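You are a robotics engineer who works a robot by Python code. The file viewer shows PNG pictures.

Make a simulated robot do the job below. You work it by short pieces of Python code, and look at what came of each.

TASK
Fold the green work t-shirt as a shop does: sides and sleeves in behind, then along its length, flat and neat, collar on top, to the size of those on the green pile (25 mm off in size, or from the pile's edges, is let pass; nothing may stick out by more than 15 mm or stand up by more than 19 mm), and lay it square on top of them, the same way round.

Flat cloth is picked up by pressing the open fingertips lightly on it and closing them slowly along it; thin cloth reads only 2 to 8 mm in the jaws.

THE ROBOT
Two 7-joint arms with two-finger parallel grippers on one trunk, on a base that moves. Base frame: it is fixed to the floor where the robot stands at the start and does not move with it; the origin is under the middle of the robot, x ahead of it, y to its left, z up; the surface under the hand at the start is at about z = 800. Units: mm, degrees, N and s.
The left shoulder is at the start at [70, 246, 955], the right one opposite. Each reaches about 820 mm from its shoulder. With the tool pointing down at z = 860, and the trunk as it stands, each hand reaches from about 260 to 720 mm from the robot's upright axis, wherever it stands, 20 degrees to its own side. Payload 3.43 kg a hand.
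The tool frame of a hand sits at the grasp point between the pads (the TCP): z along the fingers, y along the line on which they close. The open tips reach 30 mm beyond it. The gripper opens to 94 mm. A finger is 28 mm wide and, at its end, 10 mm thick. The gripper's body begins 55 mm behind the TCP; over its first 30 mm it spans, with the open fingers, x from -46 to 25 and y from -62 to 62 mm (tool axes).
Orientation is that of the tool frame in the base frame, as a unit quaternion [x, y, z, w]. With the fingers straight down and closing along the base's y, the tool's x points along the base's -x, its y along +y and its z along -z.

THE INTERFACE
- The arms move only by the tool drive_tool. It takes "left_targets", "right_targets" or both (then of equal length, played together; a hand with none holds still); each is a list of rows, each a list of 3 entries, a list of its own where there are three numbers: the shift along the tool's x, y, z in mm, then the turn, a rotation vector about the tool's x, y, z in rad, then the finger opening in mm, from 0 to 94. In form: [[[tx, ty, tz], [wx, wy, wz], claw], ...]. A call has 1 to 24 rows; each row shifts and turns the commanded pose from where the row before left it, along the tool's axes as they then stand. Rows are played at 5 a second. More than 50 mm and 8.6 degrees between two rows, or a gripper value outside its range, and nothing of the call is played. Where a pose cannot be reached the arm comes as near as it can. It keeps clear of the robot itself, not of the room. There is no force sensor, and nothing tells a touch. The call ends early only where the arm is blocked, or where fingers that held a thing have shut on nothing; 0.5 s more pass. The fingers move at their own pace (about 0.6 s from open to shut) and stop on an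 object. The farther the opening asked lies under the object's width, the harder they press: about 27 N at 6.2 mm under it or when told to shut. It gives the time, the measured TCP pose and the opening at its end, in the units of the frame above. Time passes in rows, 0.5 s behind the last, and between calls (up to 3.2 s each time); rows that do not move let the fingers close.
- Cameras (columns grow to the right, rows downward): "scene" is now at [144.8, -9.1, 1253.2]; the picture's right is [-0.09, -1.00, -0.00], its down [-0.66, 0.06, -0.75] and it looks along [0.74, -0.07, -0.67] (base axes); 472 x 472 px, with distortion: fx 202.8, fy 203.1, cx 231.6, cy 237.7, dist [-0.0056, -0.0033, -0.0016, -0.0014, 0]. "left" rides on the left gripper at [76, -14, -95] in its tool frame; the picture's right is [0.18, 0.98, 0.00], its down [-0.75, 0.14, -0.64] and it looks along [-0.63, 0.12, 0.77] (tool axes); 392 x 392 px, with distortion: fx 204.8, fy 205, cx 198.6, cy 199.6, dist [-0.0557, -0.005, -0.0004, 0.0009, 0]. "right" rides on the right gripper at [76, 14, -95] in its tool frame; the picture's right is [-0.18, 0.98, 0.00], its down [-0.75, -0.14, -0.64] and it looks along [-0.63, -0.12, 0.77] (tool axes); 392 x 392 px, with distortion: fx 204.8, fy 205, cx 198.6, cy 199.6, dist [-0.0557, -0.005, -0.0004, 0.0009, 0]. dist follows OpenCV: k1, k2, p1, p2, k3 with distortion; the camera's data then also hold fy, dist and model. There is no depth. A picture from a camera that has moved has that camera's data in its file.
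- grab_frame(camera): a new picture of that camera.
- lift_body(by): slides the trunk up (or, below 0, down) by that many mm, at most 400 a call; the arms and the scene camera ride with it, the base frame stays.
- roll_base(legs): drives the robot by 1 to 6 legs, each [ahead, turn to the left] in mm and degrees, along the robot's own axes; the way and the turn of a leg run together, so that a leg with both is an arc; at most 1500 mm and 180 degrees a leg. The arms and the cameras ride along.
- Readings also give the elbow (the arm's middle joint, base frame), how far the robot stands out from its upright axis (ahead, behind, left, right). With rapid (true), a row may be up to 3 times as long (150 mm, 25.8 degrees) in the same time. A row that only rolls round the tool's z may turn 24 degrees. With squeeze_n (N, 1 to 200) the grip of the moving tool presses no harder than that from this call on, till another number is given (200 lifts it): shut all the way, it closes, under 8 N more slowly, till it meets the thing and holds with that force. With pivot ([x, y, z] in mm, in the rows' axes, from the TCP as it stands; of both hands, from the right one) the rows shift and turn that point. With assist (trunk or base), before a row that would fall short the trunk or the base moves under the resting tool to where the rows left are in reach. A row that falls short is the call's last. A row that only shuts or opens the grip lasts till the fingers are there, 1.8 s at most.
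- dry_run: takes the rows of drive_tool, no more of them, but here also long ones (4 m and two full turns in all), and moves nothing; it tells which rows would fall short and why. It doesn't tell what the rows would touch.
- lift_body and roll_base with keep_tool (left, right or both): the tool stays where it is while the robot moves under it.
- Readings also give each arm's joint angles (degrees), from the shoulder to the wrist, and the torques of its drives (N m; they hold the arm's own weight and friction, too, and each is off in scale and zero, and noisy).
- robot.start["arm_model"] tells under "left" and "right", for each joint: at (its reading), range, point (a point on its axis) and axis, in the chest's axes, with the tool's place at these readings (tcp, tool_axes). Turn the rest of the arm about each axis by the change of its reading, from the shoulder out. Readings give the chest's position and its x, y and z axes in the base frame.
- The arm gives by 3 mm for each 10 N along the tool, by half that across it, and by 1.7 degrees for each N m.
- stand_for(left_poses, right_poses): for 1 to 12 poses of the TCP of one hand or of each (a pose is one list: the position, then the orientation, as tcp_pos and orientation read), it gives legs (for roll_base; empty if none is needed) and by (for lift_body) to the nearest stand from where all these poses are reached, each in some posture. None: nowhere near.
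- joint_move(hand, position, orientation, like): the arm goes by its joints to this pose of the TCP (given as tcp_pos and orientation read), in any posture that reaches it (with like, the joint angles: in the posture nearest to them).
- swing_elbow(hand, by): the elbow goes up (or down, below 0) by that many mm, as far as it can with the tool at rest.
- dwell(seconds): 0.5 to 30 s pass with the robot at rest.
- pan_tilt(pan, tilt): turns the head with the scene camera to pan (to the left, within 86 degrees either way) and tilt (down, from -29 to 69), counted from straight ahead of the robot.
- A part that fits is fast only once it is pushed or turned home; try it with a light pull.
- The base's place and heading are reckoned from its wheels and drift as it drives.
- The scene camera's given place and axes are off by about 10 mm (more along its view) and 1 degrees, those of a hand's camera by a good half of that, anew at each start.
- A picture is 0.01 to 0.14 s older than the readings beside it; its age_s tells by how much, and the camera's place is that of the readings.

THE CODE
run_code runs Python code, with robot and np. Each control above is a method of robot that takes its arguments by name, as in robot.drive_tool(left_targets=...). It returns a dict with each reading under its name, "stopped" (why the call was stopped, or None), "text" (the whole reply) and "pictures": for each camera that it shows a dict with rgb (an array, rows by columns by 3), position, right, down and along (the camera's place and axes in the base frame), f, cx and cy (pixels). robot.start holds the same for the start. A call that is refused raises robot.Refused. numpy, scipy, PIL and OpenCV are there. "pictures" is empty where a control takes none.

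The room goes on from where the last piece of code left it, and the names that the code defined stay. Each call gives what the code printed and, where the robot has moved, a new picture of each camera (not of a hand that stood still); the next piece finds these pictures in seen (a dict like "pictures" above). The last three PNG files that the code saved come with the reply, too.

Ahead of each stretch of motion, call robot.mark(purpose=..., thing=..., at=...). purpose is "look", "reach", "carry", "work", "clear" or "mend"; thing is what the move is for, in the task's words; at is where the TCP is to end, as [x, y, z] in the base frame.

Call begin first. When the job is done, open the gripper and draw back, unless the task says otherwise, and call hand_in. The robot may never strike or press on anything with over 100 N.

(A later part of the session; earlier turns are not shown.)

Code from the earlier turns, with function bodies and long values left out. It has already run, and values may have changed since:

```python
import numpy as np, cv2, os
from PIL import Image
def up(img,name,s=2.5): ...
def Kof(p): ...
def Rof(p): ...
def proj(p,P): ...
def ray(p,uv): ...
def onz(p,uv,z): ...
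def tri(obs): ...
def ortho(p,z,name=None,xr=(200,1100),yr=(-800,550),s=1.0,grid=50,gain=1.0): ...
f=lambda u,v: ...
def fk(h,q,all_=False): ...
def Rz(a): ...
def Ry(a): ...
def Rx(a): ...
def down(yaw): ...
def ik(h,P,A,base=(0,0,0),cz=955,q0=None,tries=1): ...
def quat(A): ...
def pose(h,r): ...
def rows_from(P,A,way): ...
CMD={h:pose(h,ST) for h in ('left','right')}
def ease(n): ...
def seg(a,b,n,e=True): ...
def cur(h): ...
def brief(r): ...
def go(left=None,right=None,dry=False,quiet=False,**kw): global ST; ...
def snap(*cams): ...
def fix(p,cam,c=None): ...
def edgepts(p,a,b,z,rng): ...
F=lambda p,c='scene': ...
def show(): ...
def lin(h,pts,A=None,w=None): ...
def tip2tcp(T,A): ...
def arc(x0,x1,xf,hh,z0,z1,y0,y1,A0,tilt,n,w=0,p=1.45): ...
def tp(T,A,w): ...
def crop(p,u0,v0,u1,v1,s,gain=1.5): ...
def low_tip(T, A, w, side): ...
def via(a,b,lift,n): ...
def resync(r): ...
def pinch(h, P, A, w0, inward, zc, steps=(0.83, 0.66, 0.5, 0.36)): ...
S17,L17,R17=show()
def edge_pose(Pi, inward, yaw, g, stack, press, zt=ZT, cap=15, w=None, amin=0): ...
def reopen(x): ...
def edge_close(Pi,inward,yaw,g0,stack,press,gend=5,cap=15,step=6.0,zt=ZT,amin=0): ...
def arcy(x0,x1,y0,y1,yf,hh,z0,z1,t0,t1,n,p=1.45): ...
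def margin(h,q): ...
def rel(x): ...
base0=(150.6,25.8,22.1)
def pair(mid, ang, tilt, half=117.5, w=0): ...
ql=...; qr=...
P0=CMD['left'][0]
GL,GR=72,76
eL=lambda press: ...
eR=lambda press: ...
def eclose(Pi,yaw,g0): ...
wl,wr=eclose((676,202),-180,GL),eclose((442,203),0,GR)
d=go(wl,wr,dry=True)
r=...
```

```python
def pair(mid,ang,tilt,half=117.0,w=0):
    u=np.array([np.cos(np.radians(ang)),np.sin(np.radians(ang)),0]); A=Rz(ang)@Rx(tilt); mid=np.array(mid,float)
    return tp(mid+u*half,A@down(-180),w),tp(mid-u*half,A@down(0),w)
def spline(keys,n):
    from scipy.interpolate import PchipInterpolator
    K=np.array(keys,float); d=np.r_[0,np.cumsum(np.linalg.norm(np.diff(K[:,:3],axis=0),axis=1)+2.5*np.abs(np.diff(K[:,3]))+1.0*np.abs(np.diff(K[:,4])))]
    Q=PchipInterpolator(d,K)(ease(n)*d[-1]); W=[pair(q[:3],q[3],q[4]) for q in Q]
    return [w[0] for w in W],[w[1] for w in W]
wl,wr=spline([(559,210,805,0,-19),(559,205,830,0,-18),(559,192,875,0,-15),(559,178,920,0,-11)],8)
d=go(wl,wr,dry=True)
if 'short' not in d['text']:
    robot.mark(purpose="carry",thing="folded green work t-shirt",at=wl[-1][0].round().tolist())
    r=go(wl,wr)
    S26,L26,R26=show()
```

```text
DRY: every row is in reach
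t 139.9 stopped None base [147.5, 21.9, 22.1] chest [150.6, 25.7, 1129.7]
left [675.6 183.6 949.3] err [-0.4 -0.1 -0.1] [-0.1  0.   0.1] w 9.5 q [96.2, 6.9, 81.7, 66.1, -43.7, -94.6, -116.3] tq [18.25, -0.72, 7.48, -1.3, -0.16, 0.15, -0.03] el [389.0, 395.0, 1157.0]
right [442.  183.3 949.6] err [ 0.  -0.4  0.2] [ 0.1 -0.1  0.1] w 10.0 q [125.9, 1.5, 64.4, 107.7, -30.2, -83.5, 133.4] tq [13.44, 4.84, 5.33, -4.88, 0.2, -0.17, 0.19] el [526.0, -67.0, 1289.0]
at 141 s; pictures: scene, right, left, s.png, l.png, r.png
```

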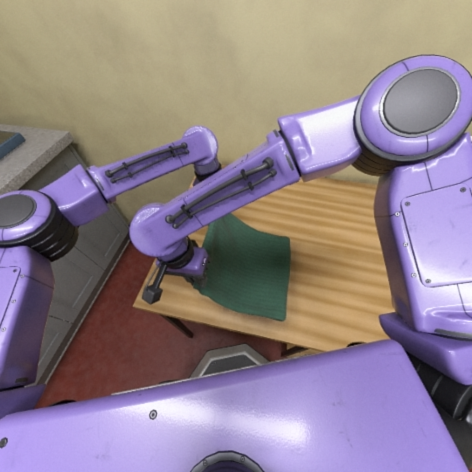

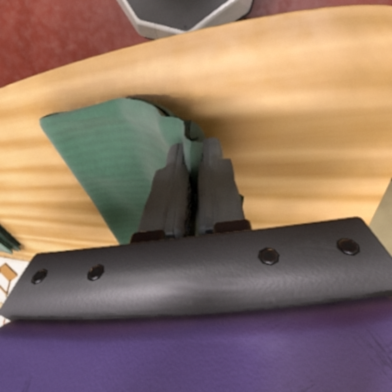

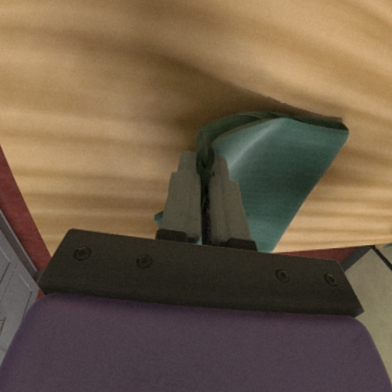

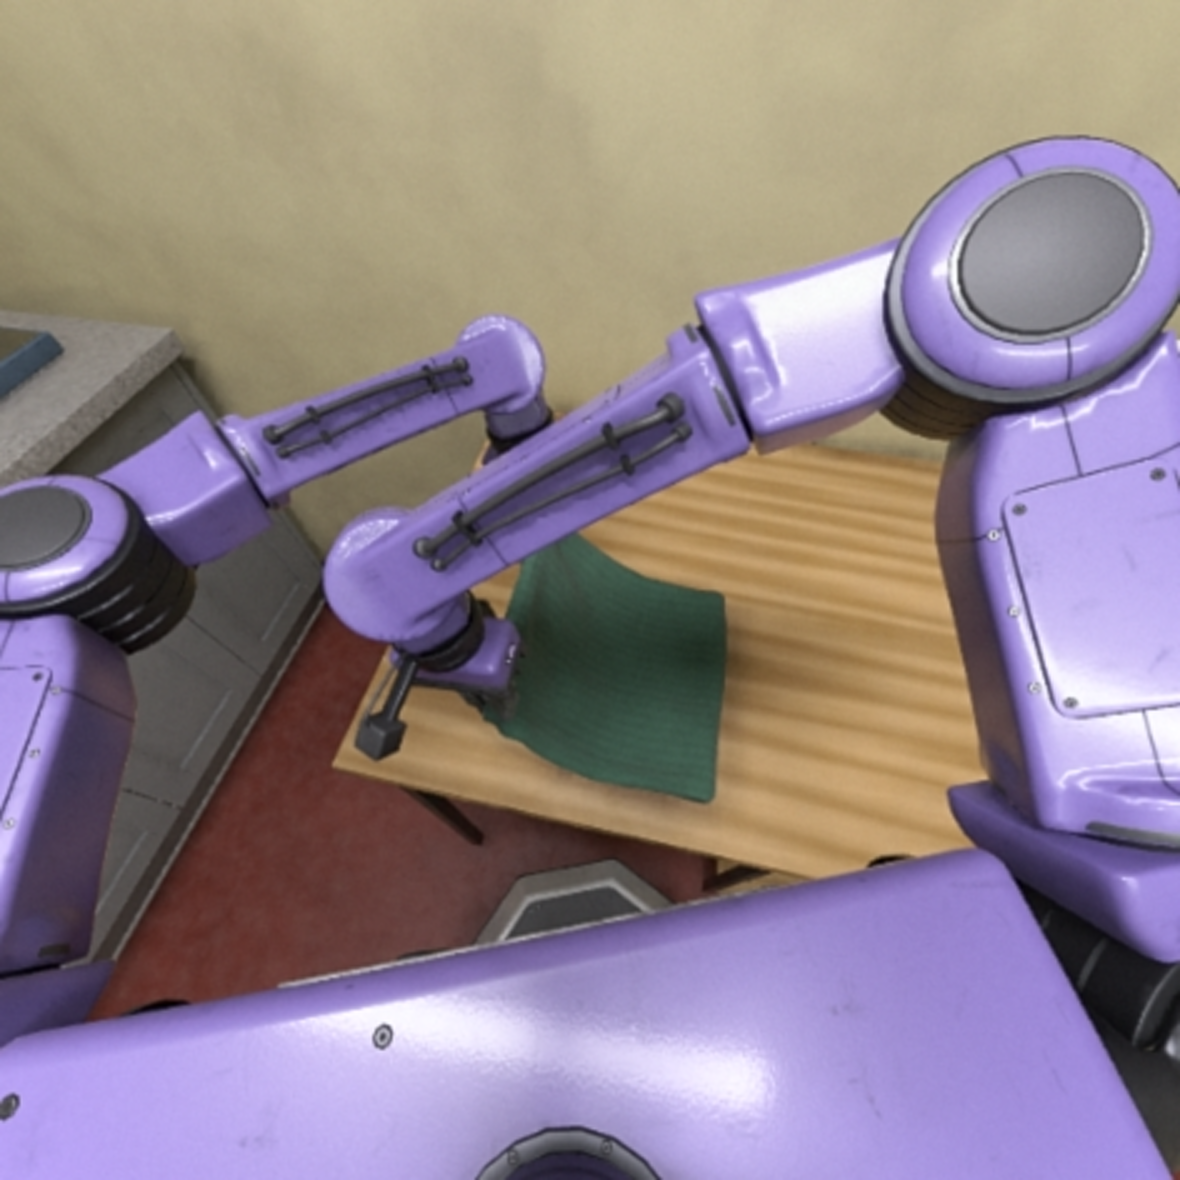

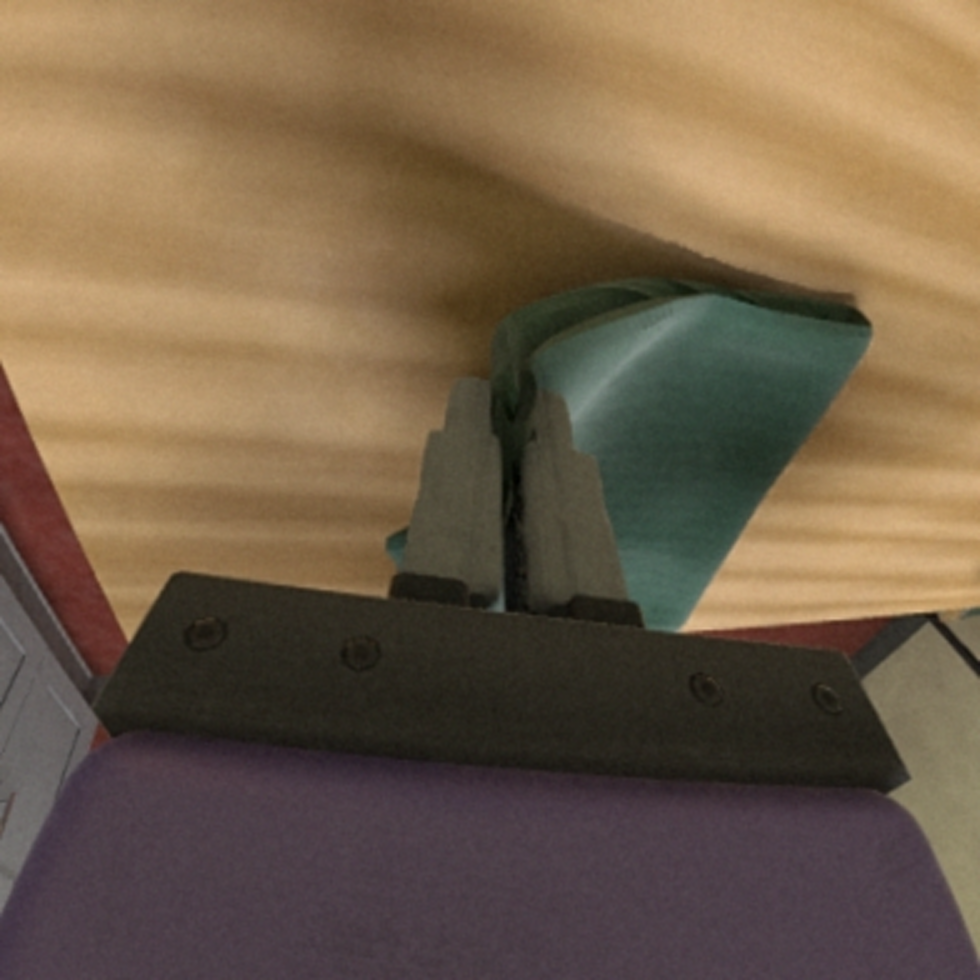

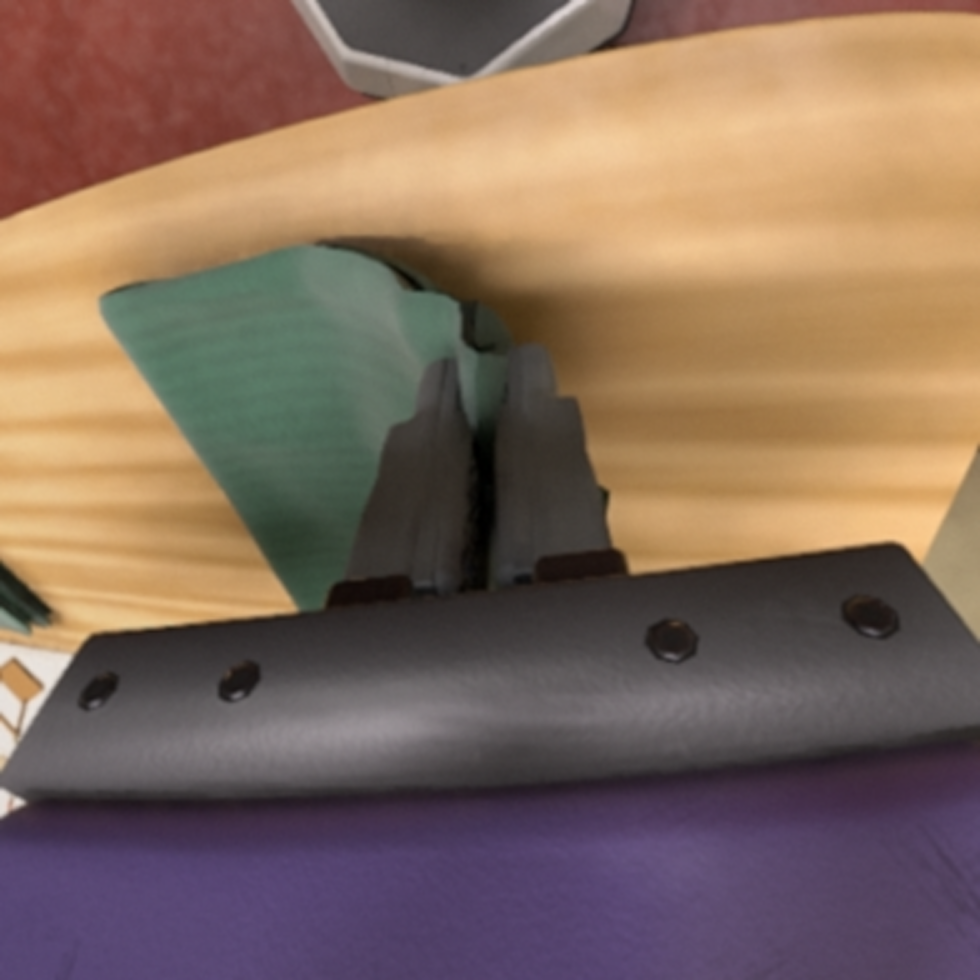

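```python
w1=spline([(559,178,920,0,-11),(558,152,990,0,-6),(556,132,1055,0,-2),(553,128,1105,4,0)],9)
d=go(*w1,dry=True)
if 'short' not in d['text']:
    robot.mark(purpose="carry",thing="folded green work t-shirt",at=[468,281,1175])
    r=go(*w1)
    w2=spline([(553,128,1105,4,0),(542,135,1128,30,0),(528,152,1142,70,0),(512,173,1145,112.1,0)],20)
    d=go(*w2,dry=True)
    if 'short' not in d['text'] and not r['stopped']:
        r=go(*w2)
    S27,L27,R27=show()
```

```text
DRY: every row is in reach
t 143.2 stopped None base [147.5, 21.9, 22.1] chest [150.7, 26.2, 1130.4]
left [ 669.3  135.6 1135.4] err [-0.4 -0.6  0.4] [-0.  -0.  -0.2] w 9.2 q [117.3, -10.1, 82.3, 46.1, -18.8, -123.9, -98.3] tq [16.05, 4.13, 4.85, -3.6, -0.22, 0.05, 0.03] el [385.0, 301.0, 1255.0]
right [ 436.4  120.4 1135. ] err [0.1 0.6 0. ] [-0.1  0.2 -0.1] w 9.8 q [144.5, 26.1, 77.3, 117.2, -10.2, -98.8, 130.1] tq [10.94, 2.86, 4.82, -6.91, 0.14, -0.12, 0.2] el [498.0, -209.0, 1349.0]
DRY: every row is in reach
t 148.8 stopped None base [147.5, 21.9, 22.1] chest [150.7, 26.1, 1130.6]
left [ 467.6  281.2 1175.4] err [-0.4 -0.2  0.4] [ 0.   0.  -0.2] w 9.0 q [156.5, 33.5, 56.1, 107.9, -4.5, -105.6, -0.7] tq [9.8, -2.12, 3.93, -5.99, -0.26, 0.11, 0.09] el [179.0, 453.0, 1358.0]
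right [ 556.    65.5 1174.7] err [-0.   0.9 -0.3] [-0.1  0.1  0.1] w 9.2 q [116.2, 39.8, 101.0, 107.6, -6.7, -140.2, 38.8] tq [13.88, -0.87, 5.97, -4.14, 0.01, -0.2, 0.2] el [567.0, -247.0, 1242.0]
at 149 s; pictures: scene, right, left, s.png, l.png, r.png
```

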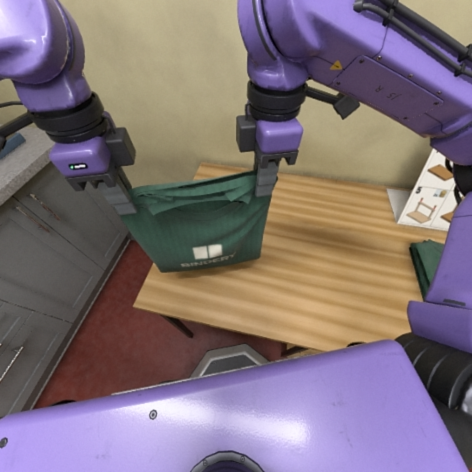

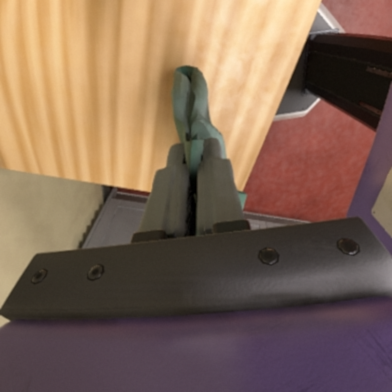

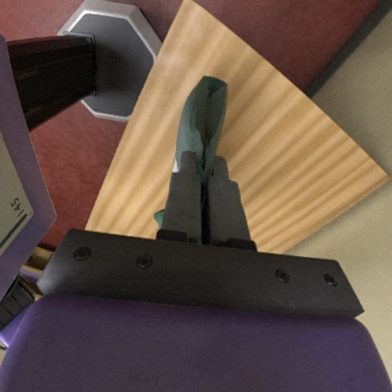

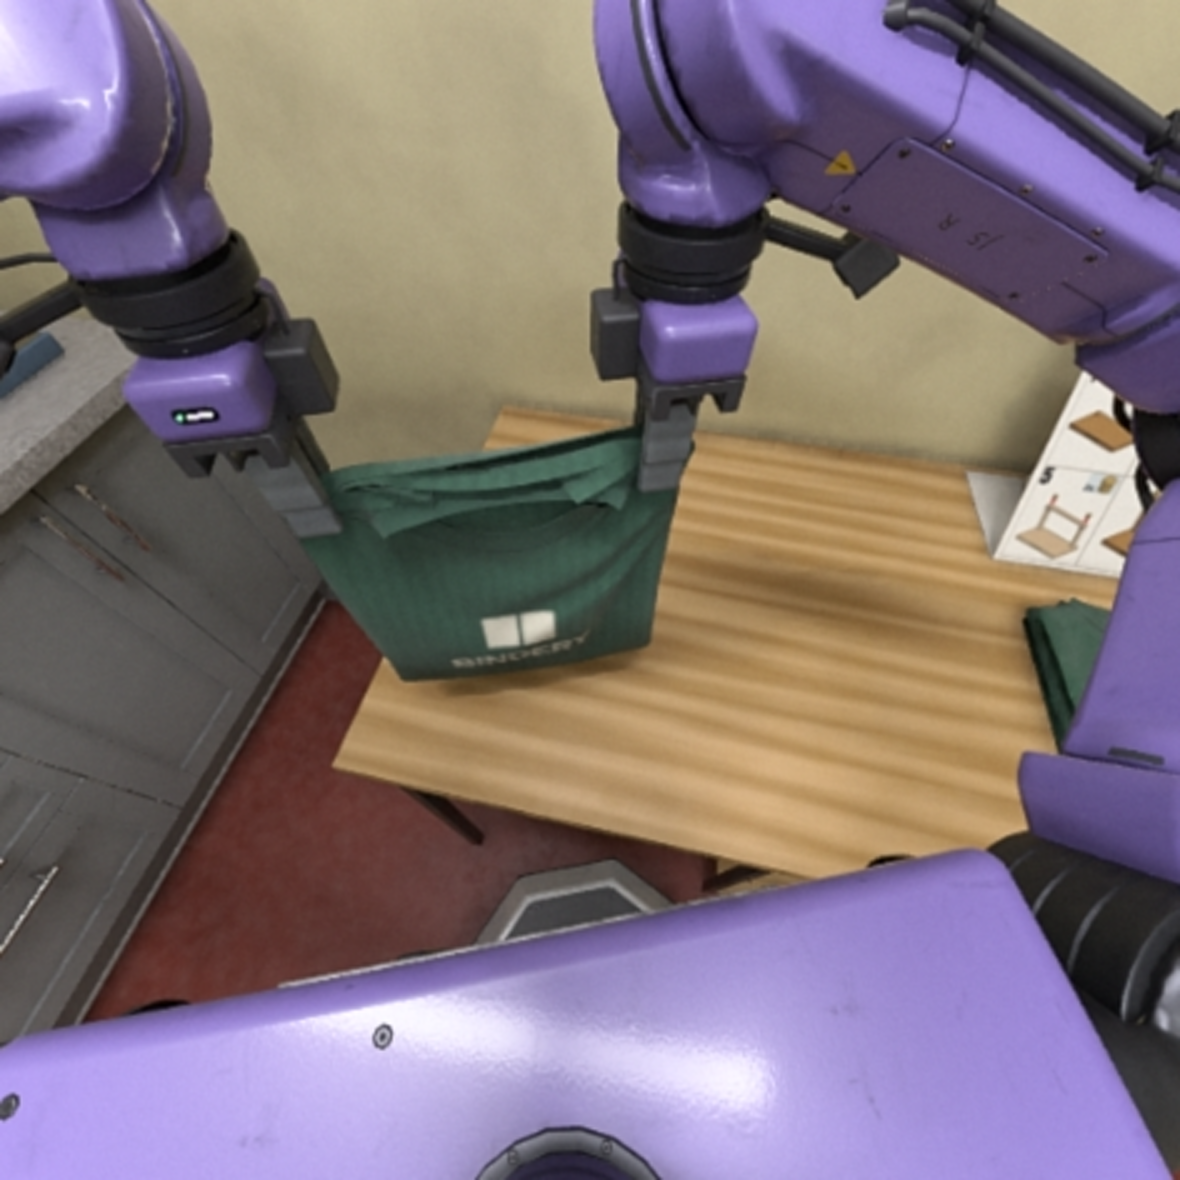

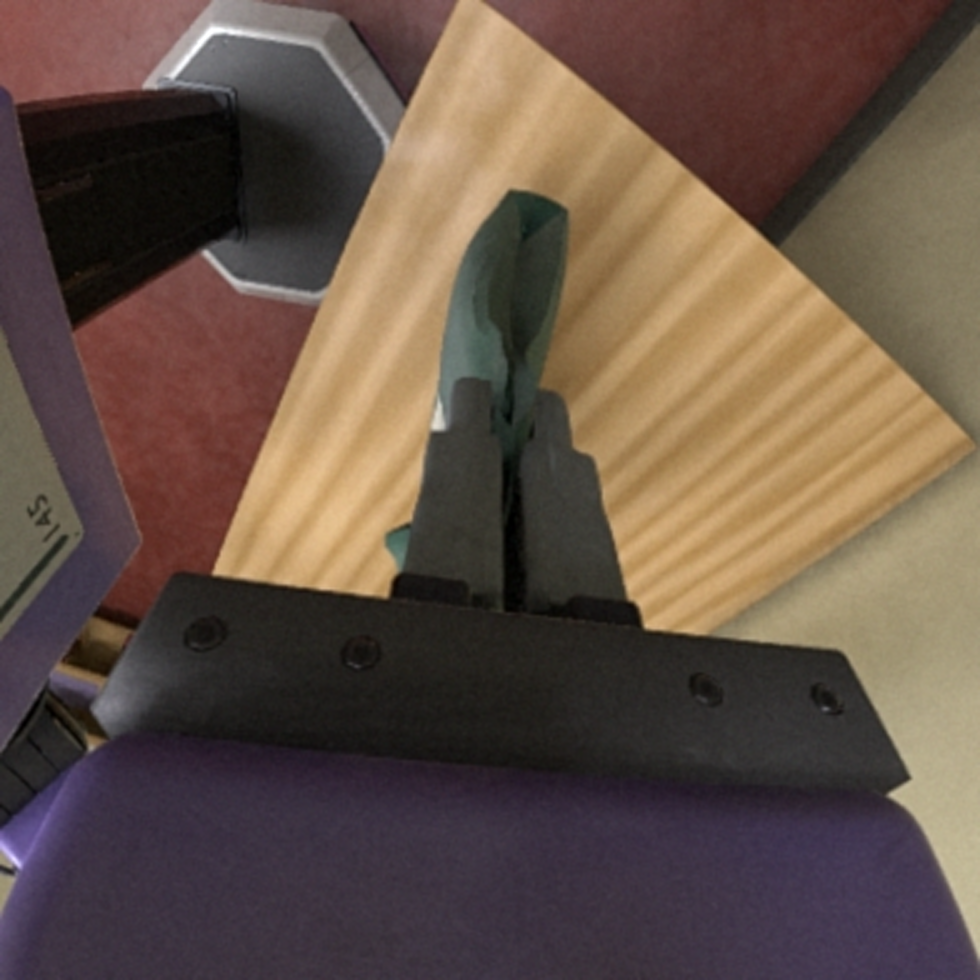

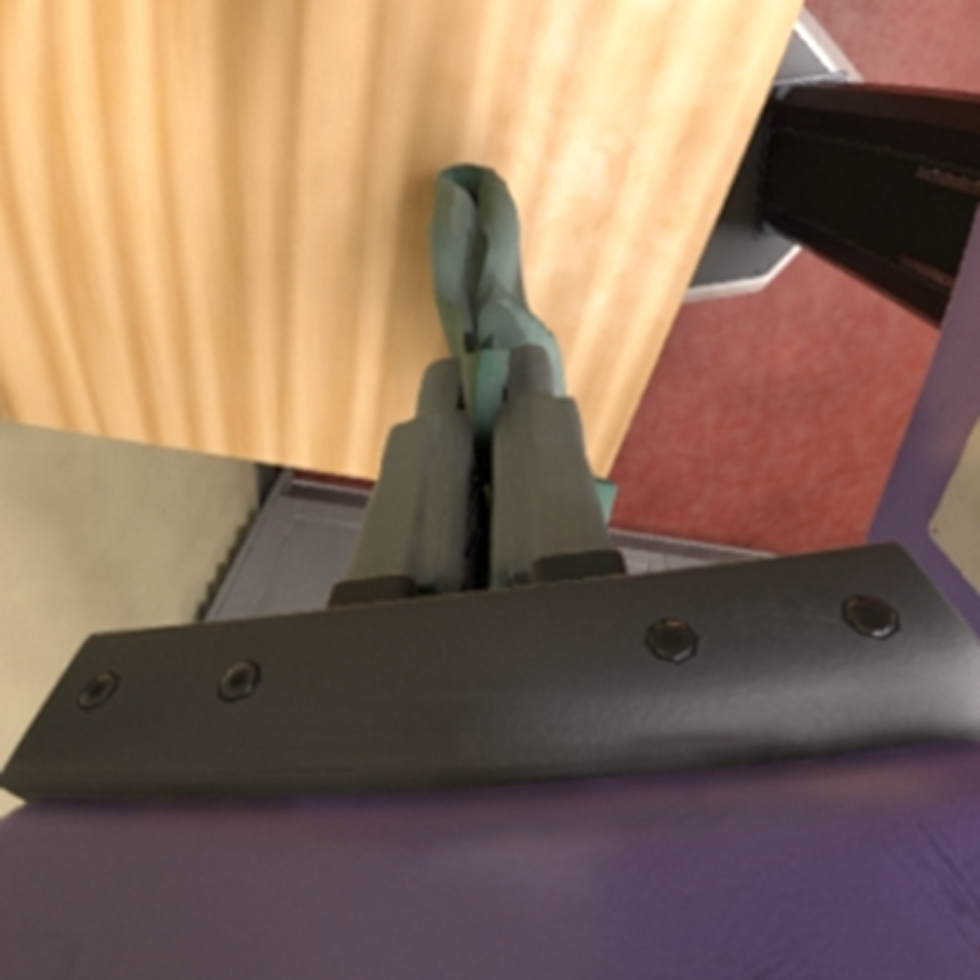

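```python
print(tri([(S27,f(400,680)),(L27,f(525,191))])); print(tri([(S27,f(650,645)),(R27,f(470,165))]))
print('rack legs',onz(S17,[f(733,467),f(950,537),f(1176,690),f(1178,570)],0).round())
ortho(S17,0,'o.png',xr=(-1200,1100),yr=(-2200,300),s=0.45,grid=200,gain=1.6);
```

```text
(array([467.67660339, 308.51013078, 879.1899795 ]), [array([ 1. , -1.1]), array([-1.3, -2.2])])
(array([576.6463526 ,  42.93211772, 859.66317195]), [array([-0.6, -0.3]), array([ 0.6, -1.3])])
rack legs [[  427. -1870.     0.]
 [ -448. -1881.     0.]
 [-1172. -1536.     0.]
 [-1232. -2108.     0.]]
at 149 s; pictures: o.png
```

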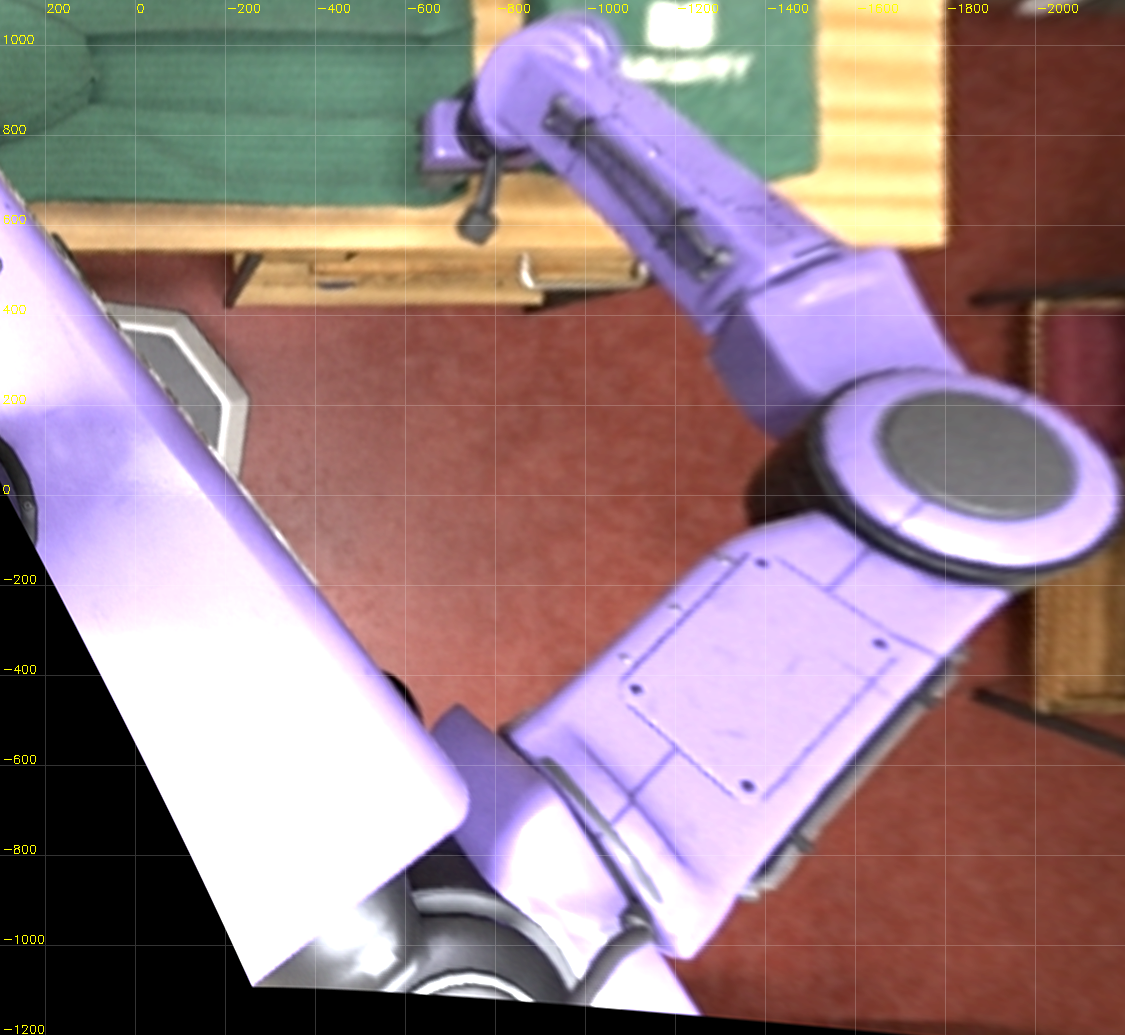

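```python
robot.mark(purpose="carry",thing="folded green work t-shirt",at=[485,-483,1175])
r=robot.roll_base(legs=[[-54,-30],[0,-82],[618,0]]); ST=r; resync(r); brief(r)
S28=F(snap('scene')[0]); L28=F(snap('left')[0],'left')
a=ortho(S28,801,None,xr=(0,900),yr=(-1200,-300),s=.9,gain=1.2); b=ortho(L28,801,None,xr=(0,900),yr=(-1200,-300),s=.9,gain=1.3)
Image.fromarray(np.hstack([a,b])).save('o.png')
```

```text
t 158.0 stopped None base [97.5, -598.1, -89.6] chest [95.8, -599.1, 1130.6]
left [ 216.8 -988.3 1174.9] err [0. 0. 0.] [0. 0. 0.] w 8.8 q [156.5, 33.3, 55.9, 107.7, -4.4, -105.6, -0.9] tq [9.73, -2.16, 5.26, -6.75, -0.13, -0.05, -0.14] el [482.0, -782.0, 1358.0]
right [ -16.6 -990.8 1174.6] err [0. 0. 0.] [0. 0. 0.] w 9.0 q [116.4, 39.9, 100.8, 107.5, -6.8, -139.9, 38.6] tq [13.68, -0.22, 6.14, -4.54, 0.02, -0.07, 0.32] el [-311.0, -885.0, 1243.0]
at 159 s; pictures: scene, right, left, o.png
```

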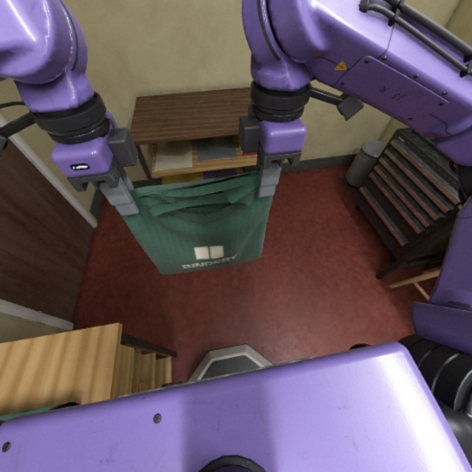

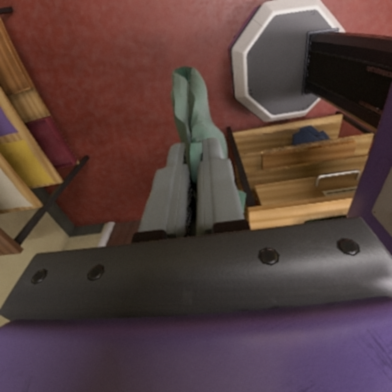

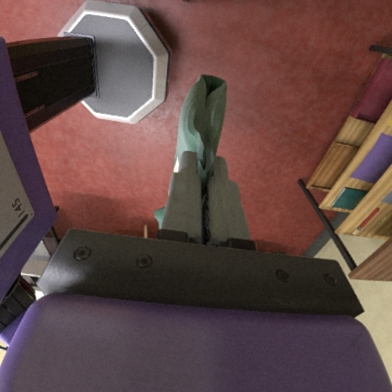

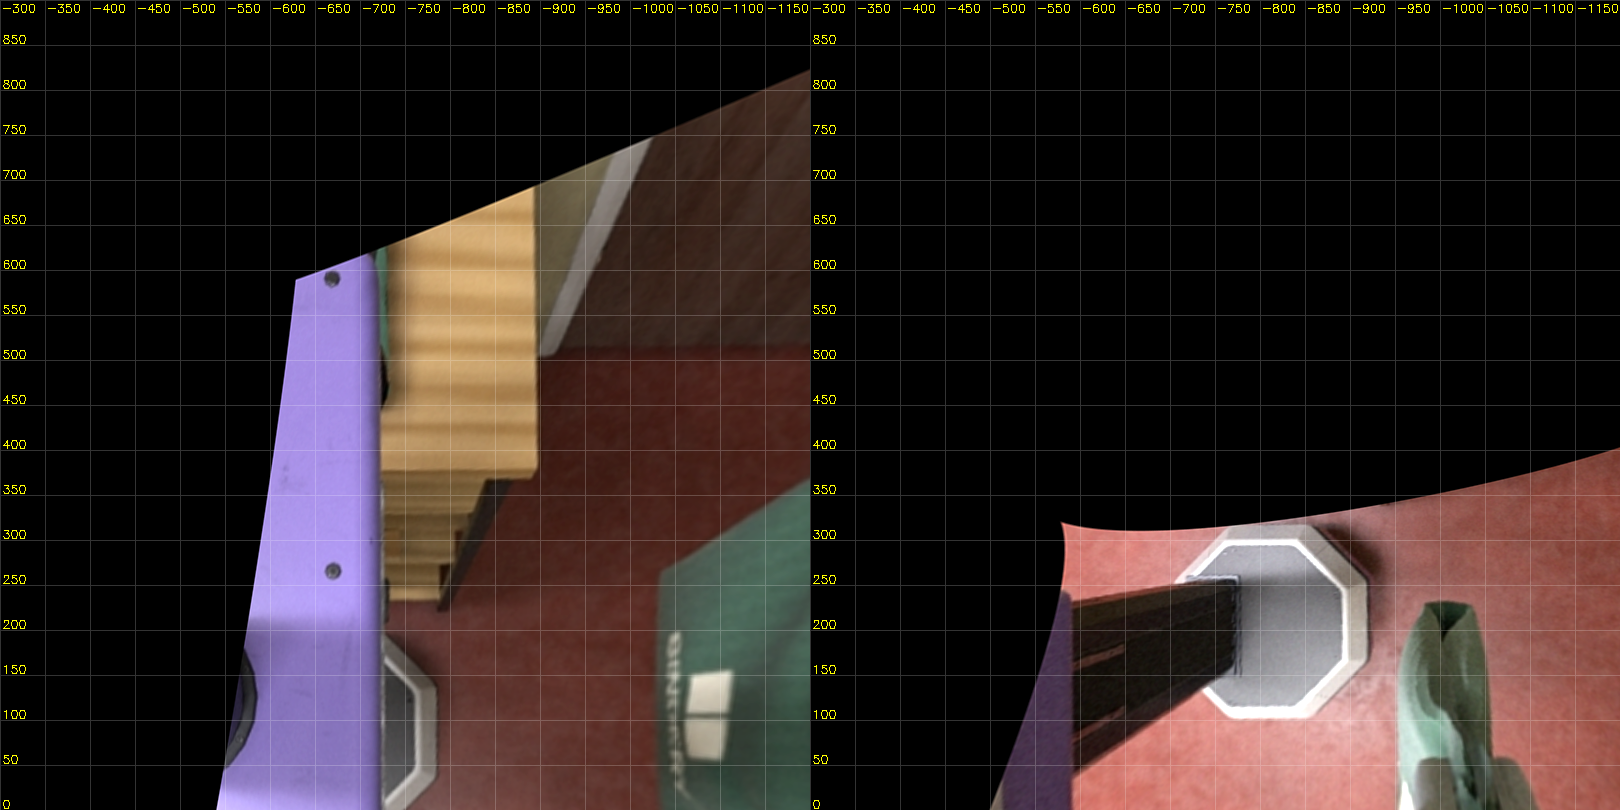

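```python
r=robot.roll_base(legs=[[0,89.6]]); ST=r; resync(r); brief(r)
S29,L29,R29=show()
ims=[ortho(p,829,None,xr=(340,880),yr=(-840,-360),s=1.25,grid=20,gain=1.4) for p in (L29,S29,R29)]
Image.fromarray(np.hstack(ims)).save('o.png')
```

```text
t 164.6 stopped None base [94.7, -598.5, 0.3] chest [96.1, -598.2, 1130.6]
left [ 485.5 -479.3 1174.9] err [0. 0. 0.] [0. 0. 0.] w 8.8 q [156.6, 33.2, 55.9, 107.8, -4.3, -105.5, -0.7] tq [9.33, -2.16, 5.29, -6.79, -0.14, -0.03, 0.01] el [281.0, -213.0, 1359.0]
right [ 486.9 -712.6 1174.8] err [0. 0. 0.] [0. 0. 0.] w 9.0 q [116.5, 40.0, 100.7, 107.6, -6.8, -139.8, 38.4] tq [14.35, -0.78, 5.62, -4.51, 0.04, -0.25, 0.1] el [380.0, -1007.0, 1243.0]
at 165 s; pictures: scene, right, left, l.png, r.png, o.png
```

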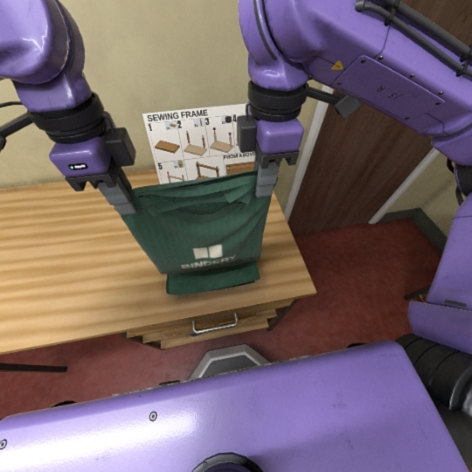

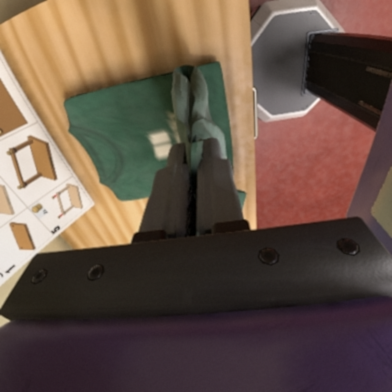

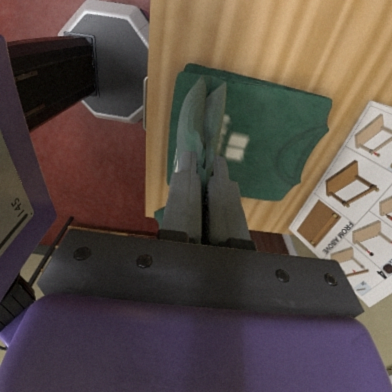

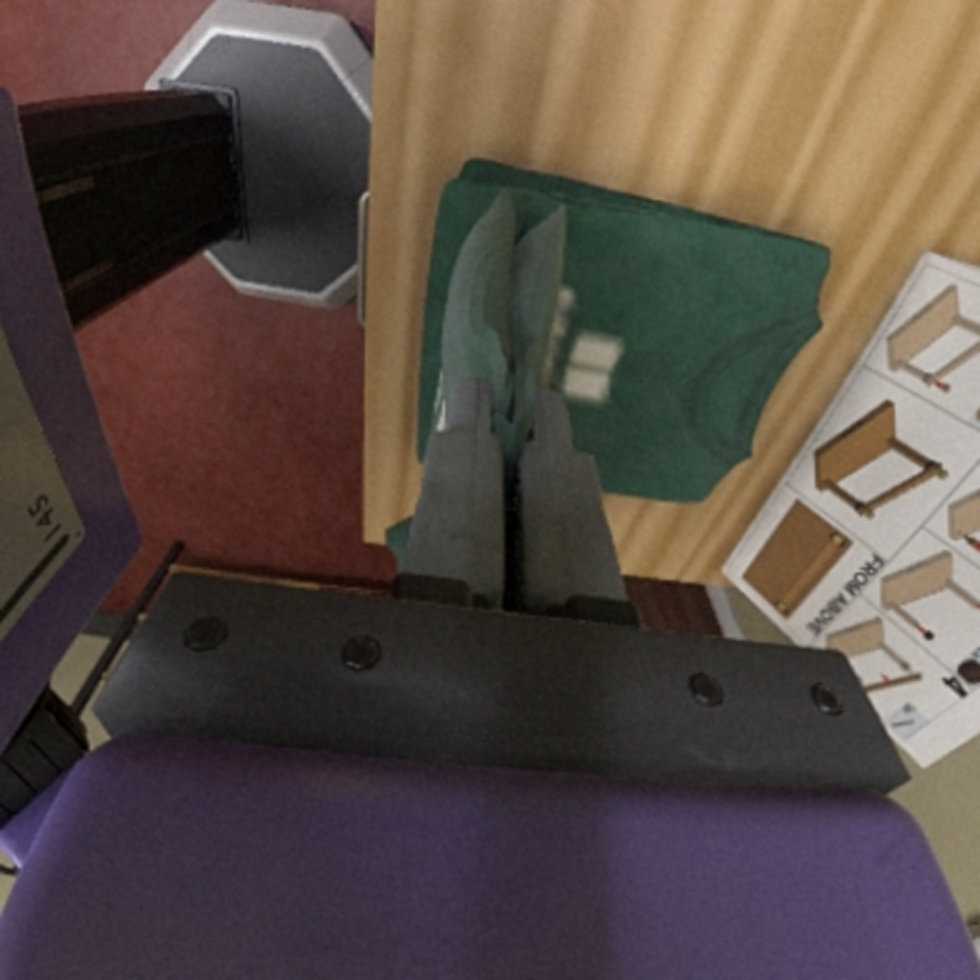

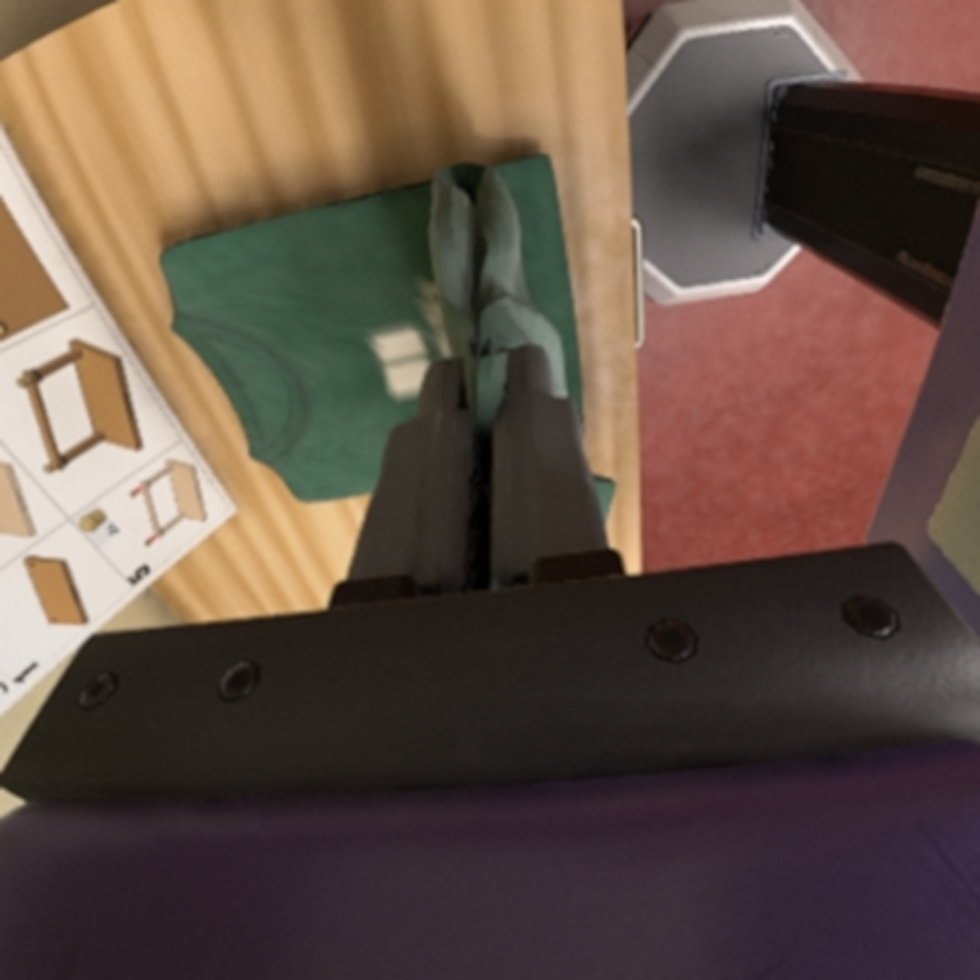

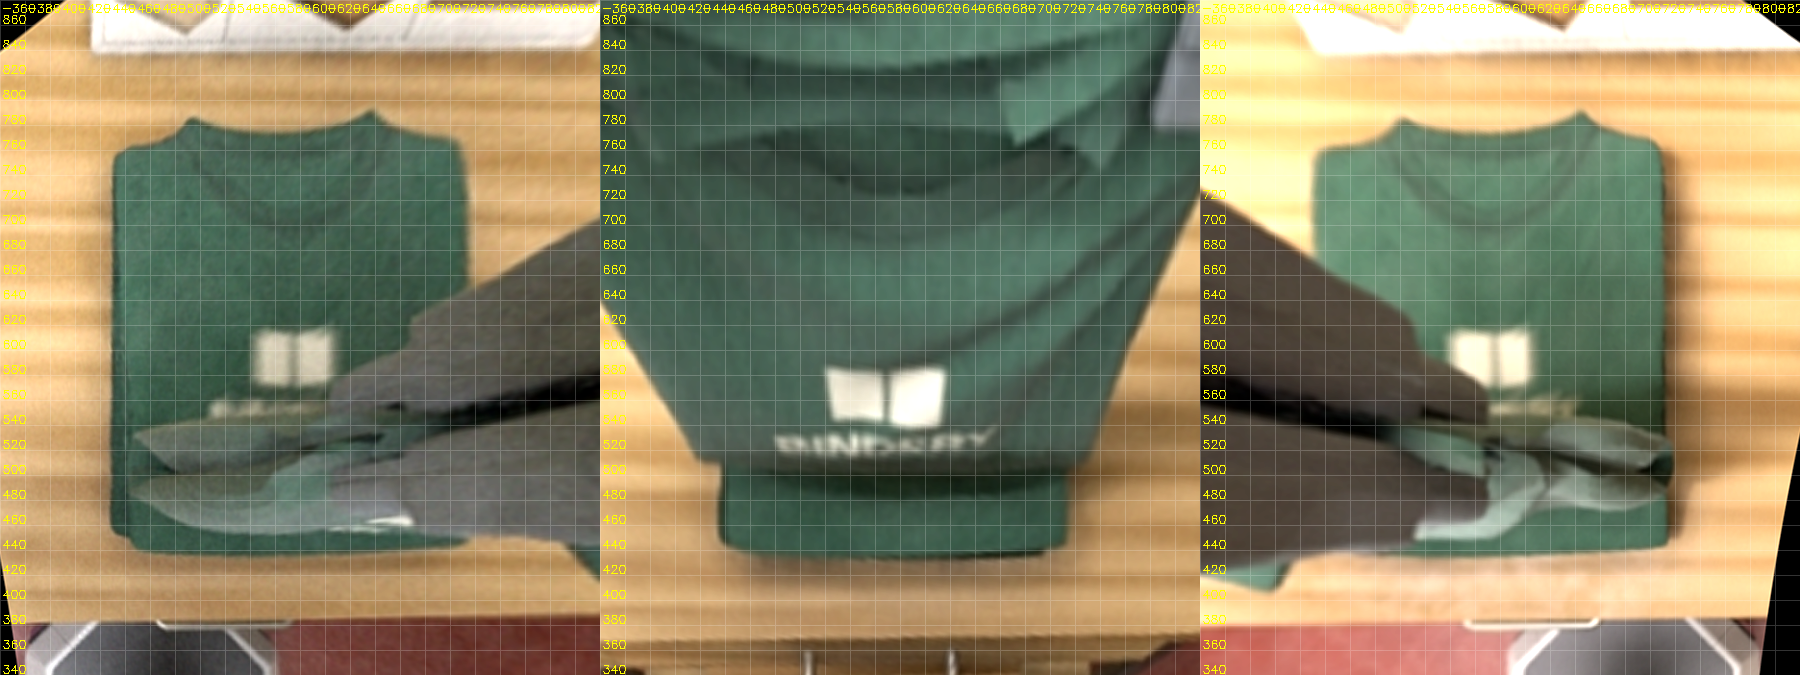

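```python
print('collar L',tri([(L29,f(823,324)),(R29,f(248,455))]))
print('collar R',tri([(L29,f(754,453)),(R29,f(171,327))]))
print('neck',tri([(L29,f(688,390)),(R29,f(308,400))]))
print('logo',tri([(L29,f(622,338)),(R29,f(393,398))]))
print('far-left corner',tri([(L29,f(828,253)),(R29,f(299,499))]))
print('far-right corner',tri([(L29,f(703,500)),(R29,f(163,253))]))
print('bottom',tri([(S29,f(400,683)),(L29,f(535,195))]),tri([(S29,f(650,648)),(R29,f(470,165))]))
def yc(x): return -594.5+(x-438)*0.014
keys1=[(486,-596,1145,90.3,0),(448,-595,1128,90.8,0),(426,yc(426),1100,91,0)]
keys2=[(x,yc(x),z,91,t) for x,z,t in ((426,1100,0),(455,1084,0),(500,1049,1),(560,997,3),(620,940,5))]
w1=spline(keys1,5); w2=spline(keys2,13)
wl,wr=w1[0]+w2[0],w1[1]+w2[1]
d=go(wl,wr,dry=True)
```

```text
collar L (array([ 797.18158463, -514.52564316,  813.91368366]), [array([0.1, 0.1]), array([ 0.1, -0.1])])
collar R (array([ 803.77366683, -661.89767481,  812.28991313]), [array([-0.5, -0.2]), array([-0.6,  0.2])])
neck (array([ 681.09552424, -586.07136703,  855.86077793]), [array([0.6, 0.3]), array([ 0.7, -0.2])])
logo (array([ 613.14014638, -560.43683477,  829.9136696 ]), [array([0.3, 0.1]), array([ 0.3, -0.1])])
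far-left corner (array([ 758.41147829, -455.32298111,  827.20130275]), [array([0.4, 0.1]), array([ 0.3, -0.1])])
far-right corner (array([ 766.45024328, -724.86323459,  826.66366735]), [array([-0.8, -0.4]), array([-1.2,  0.4])])
bottom (array([ 500.23980269, -453.08190739,  868.94288638]), [array([ 1.8, -2.3]), array([-2.6, -4.2])]) (array([ 497.80617834, -740.82389366,  852.90132035]), [array([-0.9, -0.5]), array([ 0.8, -1.7])])
DRY: every row is in reach
at 165 s; pictures: scene
```

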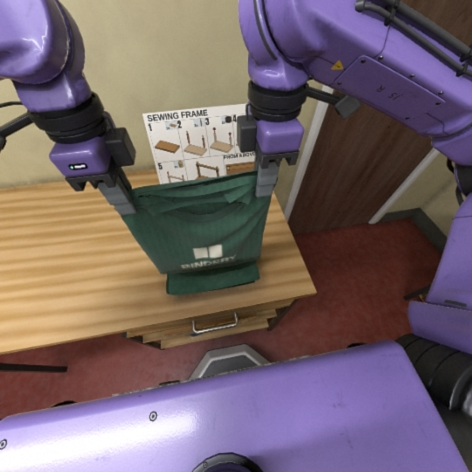

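```python
keys1=[(486,-596,1145,90.3,0),(442,-595,1134,90.8,0),(416,yc(416),1112,91,0)]
keys2=[(x,yc(x),z,91,t) for x,z,t in ((416,1112,0),(450,1089,0),(500,1051,1),(560,998,3),(620,941,5))]
w1=spline(keys1,6); w2=spline(keys2,14)
wl,wr=w1[0]+w2[0],w1[1]+w2[1]
d=go(wl,wr,dry=True)
if 'short' not in d['text']:
    robot.mark(purpose="carry",thing="folded green work t-shirt onto the green pile",at=[710,-474,886])
    r=go(wl,wr)
    S30,L30,R30=show()
    ims=[ortho(p,835,None,xr=(340,880),yr=(-840,-360),s=1.25,grid=20,gain=1.4) for p in (L30,S30,R30)]
    Image.fromarray(np.hstack(ims)).save('o.png')
```

```text
DRY: every row is in reach
t 169.5 stopped None base [94.7, -598.5, 0.3] chest [95.8, -598.3, 1130.5]
left [ 620.  -475.2  971.2] err [-0.6 -0.3  0.3] [-0.   0.1  0.1] w 8.8 q [117.5, 27.2, 58.2, 88.6, -32.7, -92.0, -12.0] tq [15.93, -1.18, 7.5, -3.5, -0.15, 0.0, 0.02] el [410.0, -241.0, 1241.0]
right [ 624.1 -709.5  970.4] err [-0.6 -0.6 -0.5] [ 0.2  0.  -0.1] w 9.0 q [82.1, 30.3, 105.1, 87.3, -46.2, -129.9, 12.5] tq [18.24, 0.21, 7.11, 0.6, -0.07, -0.13, 0.19] el [430.0, -965.0, 1102.0]
at 170 s; pictures: scene, right, left, l.png, r.png, o.png
```

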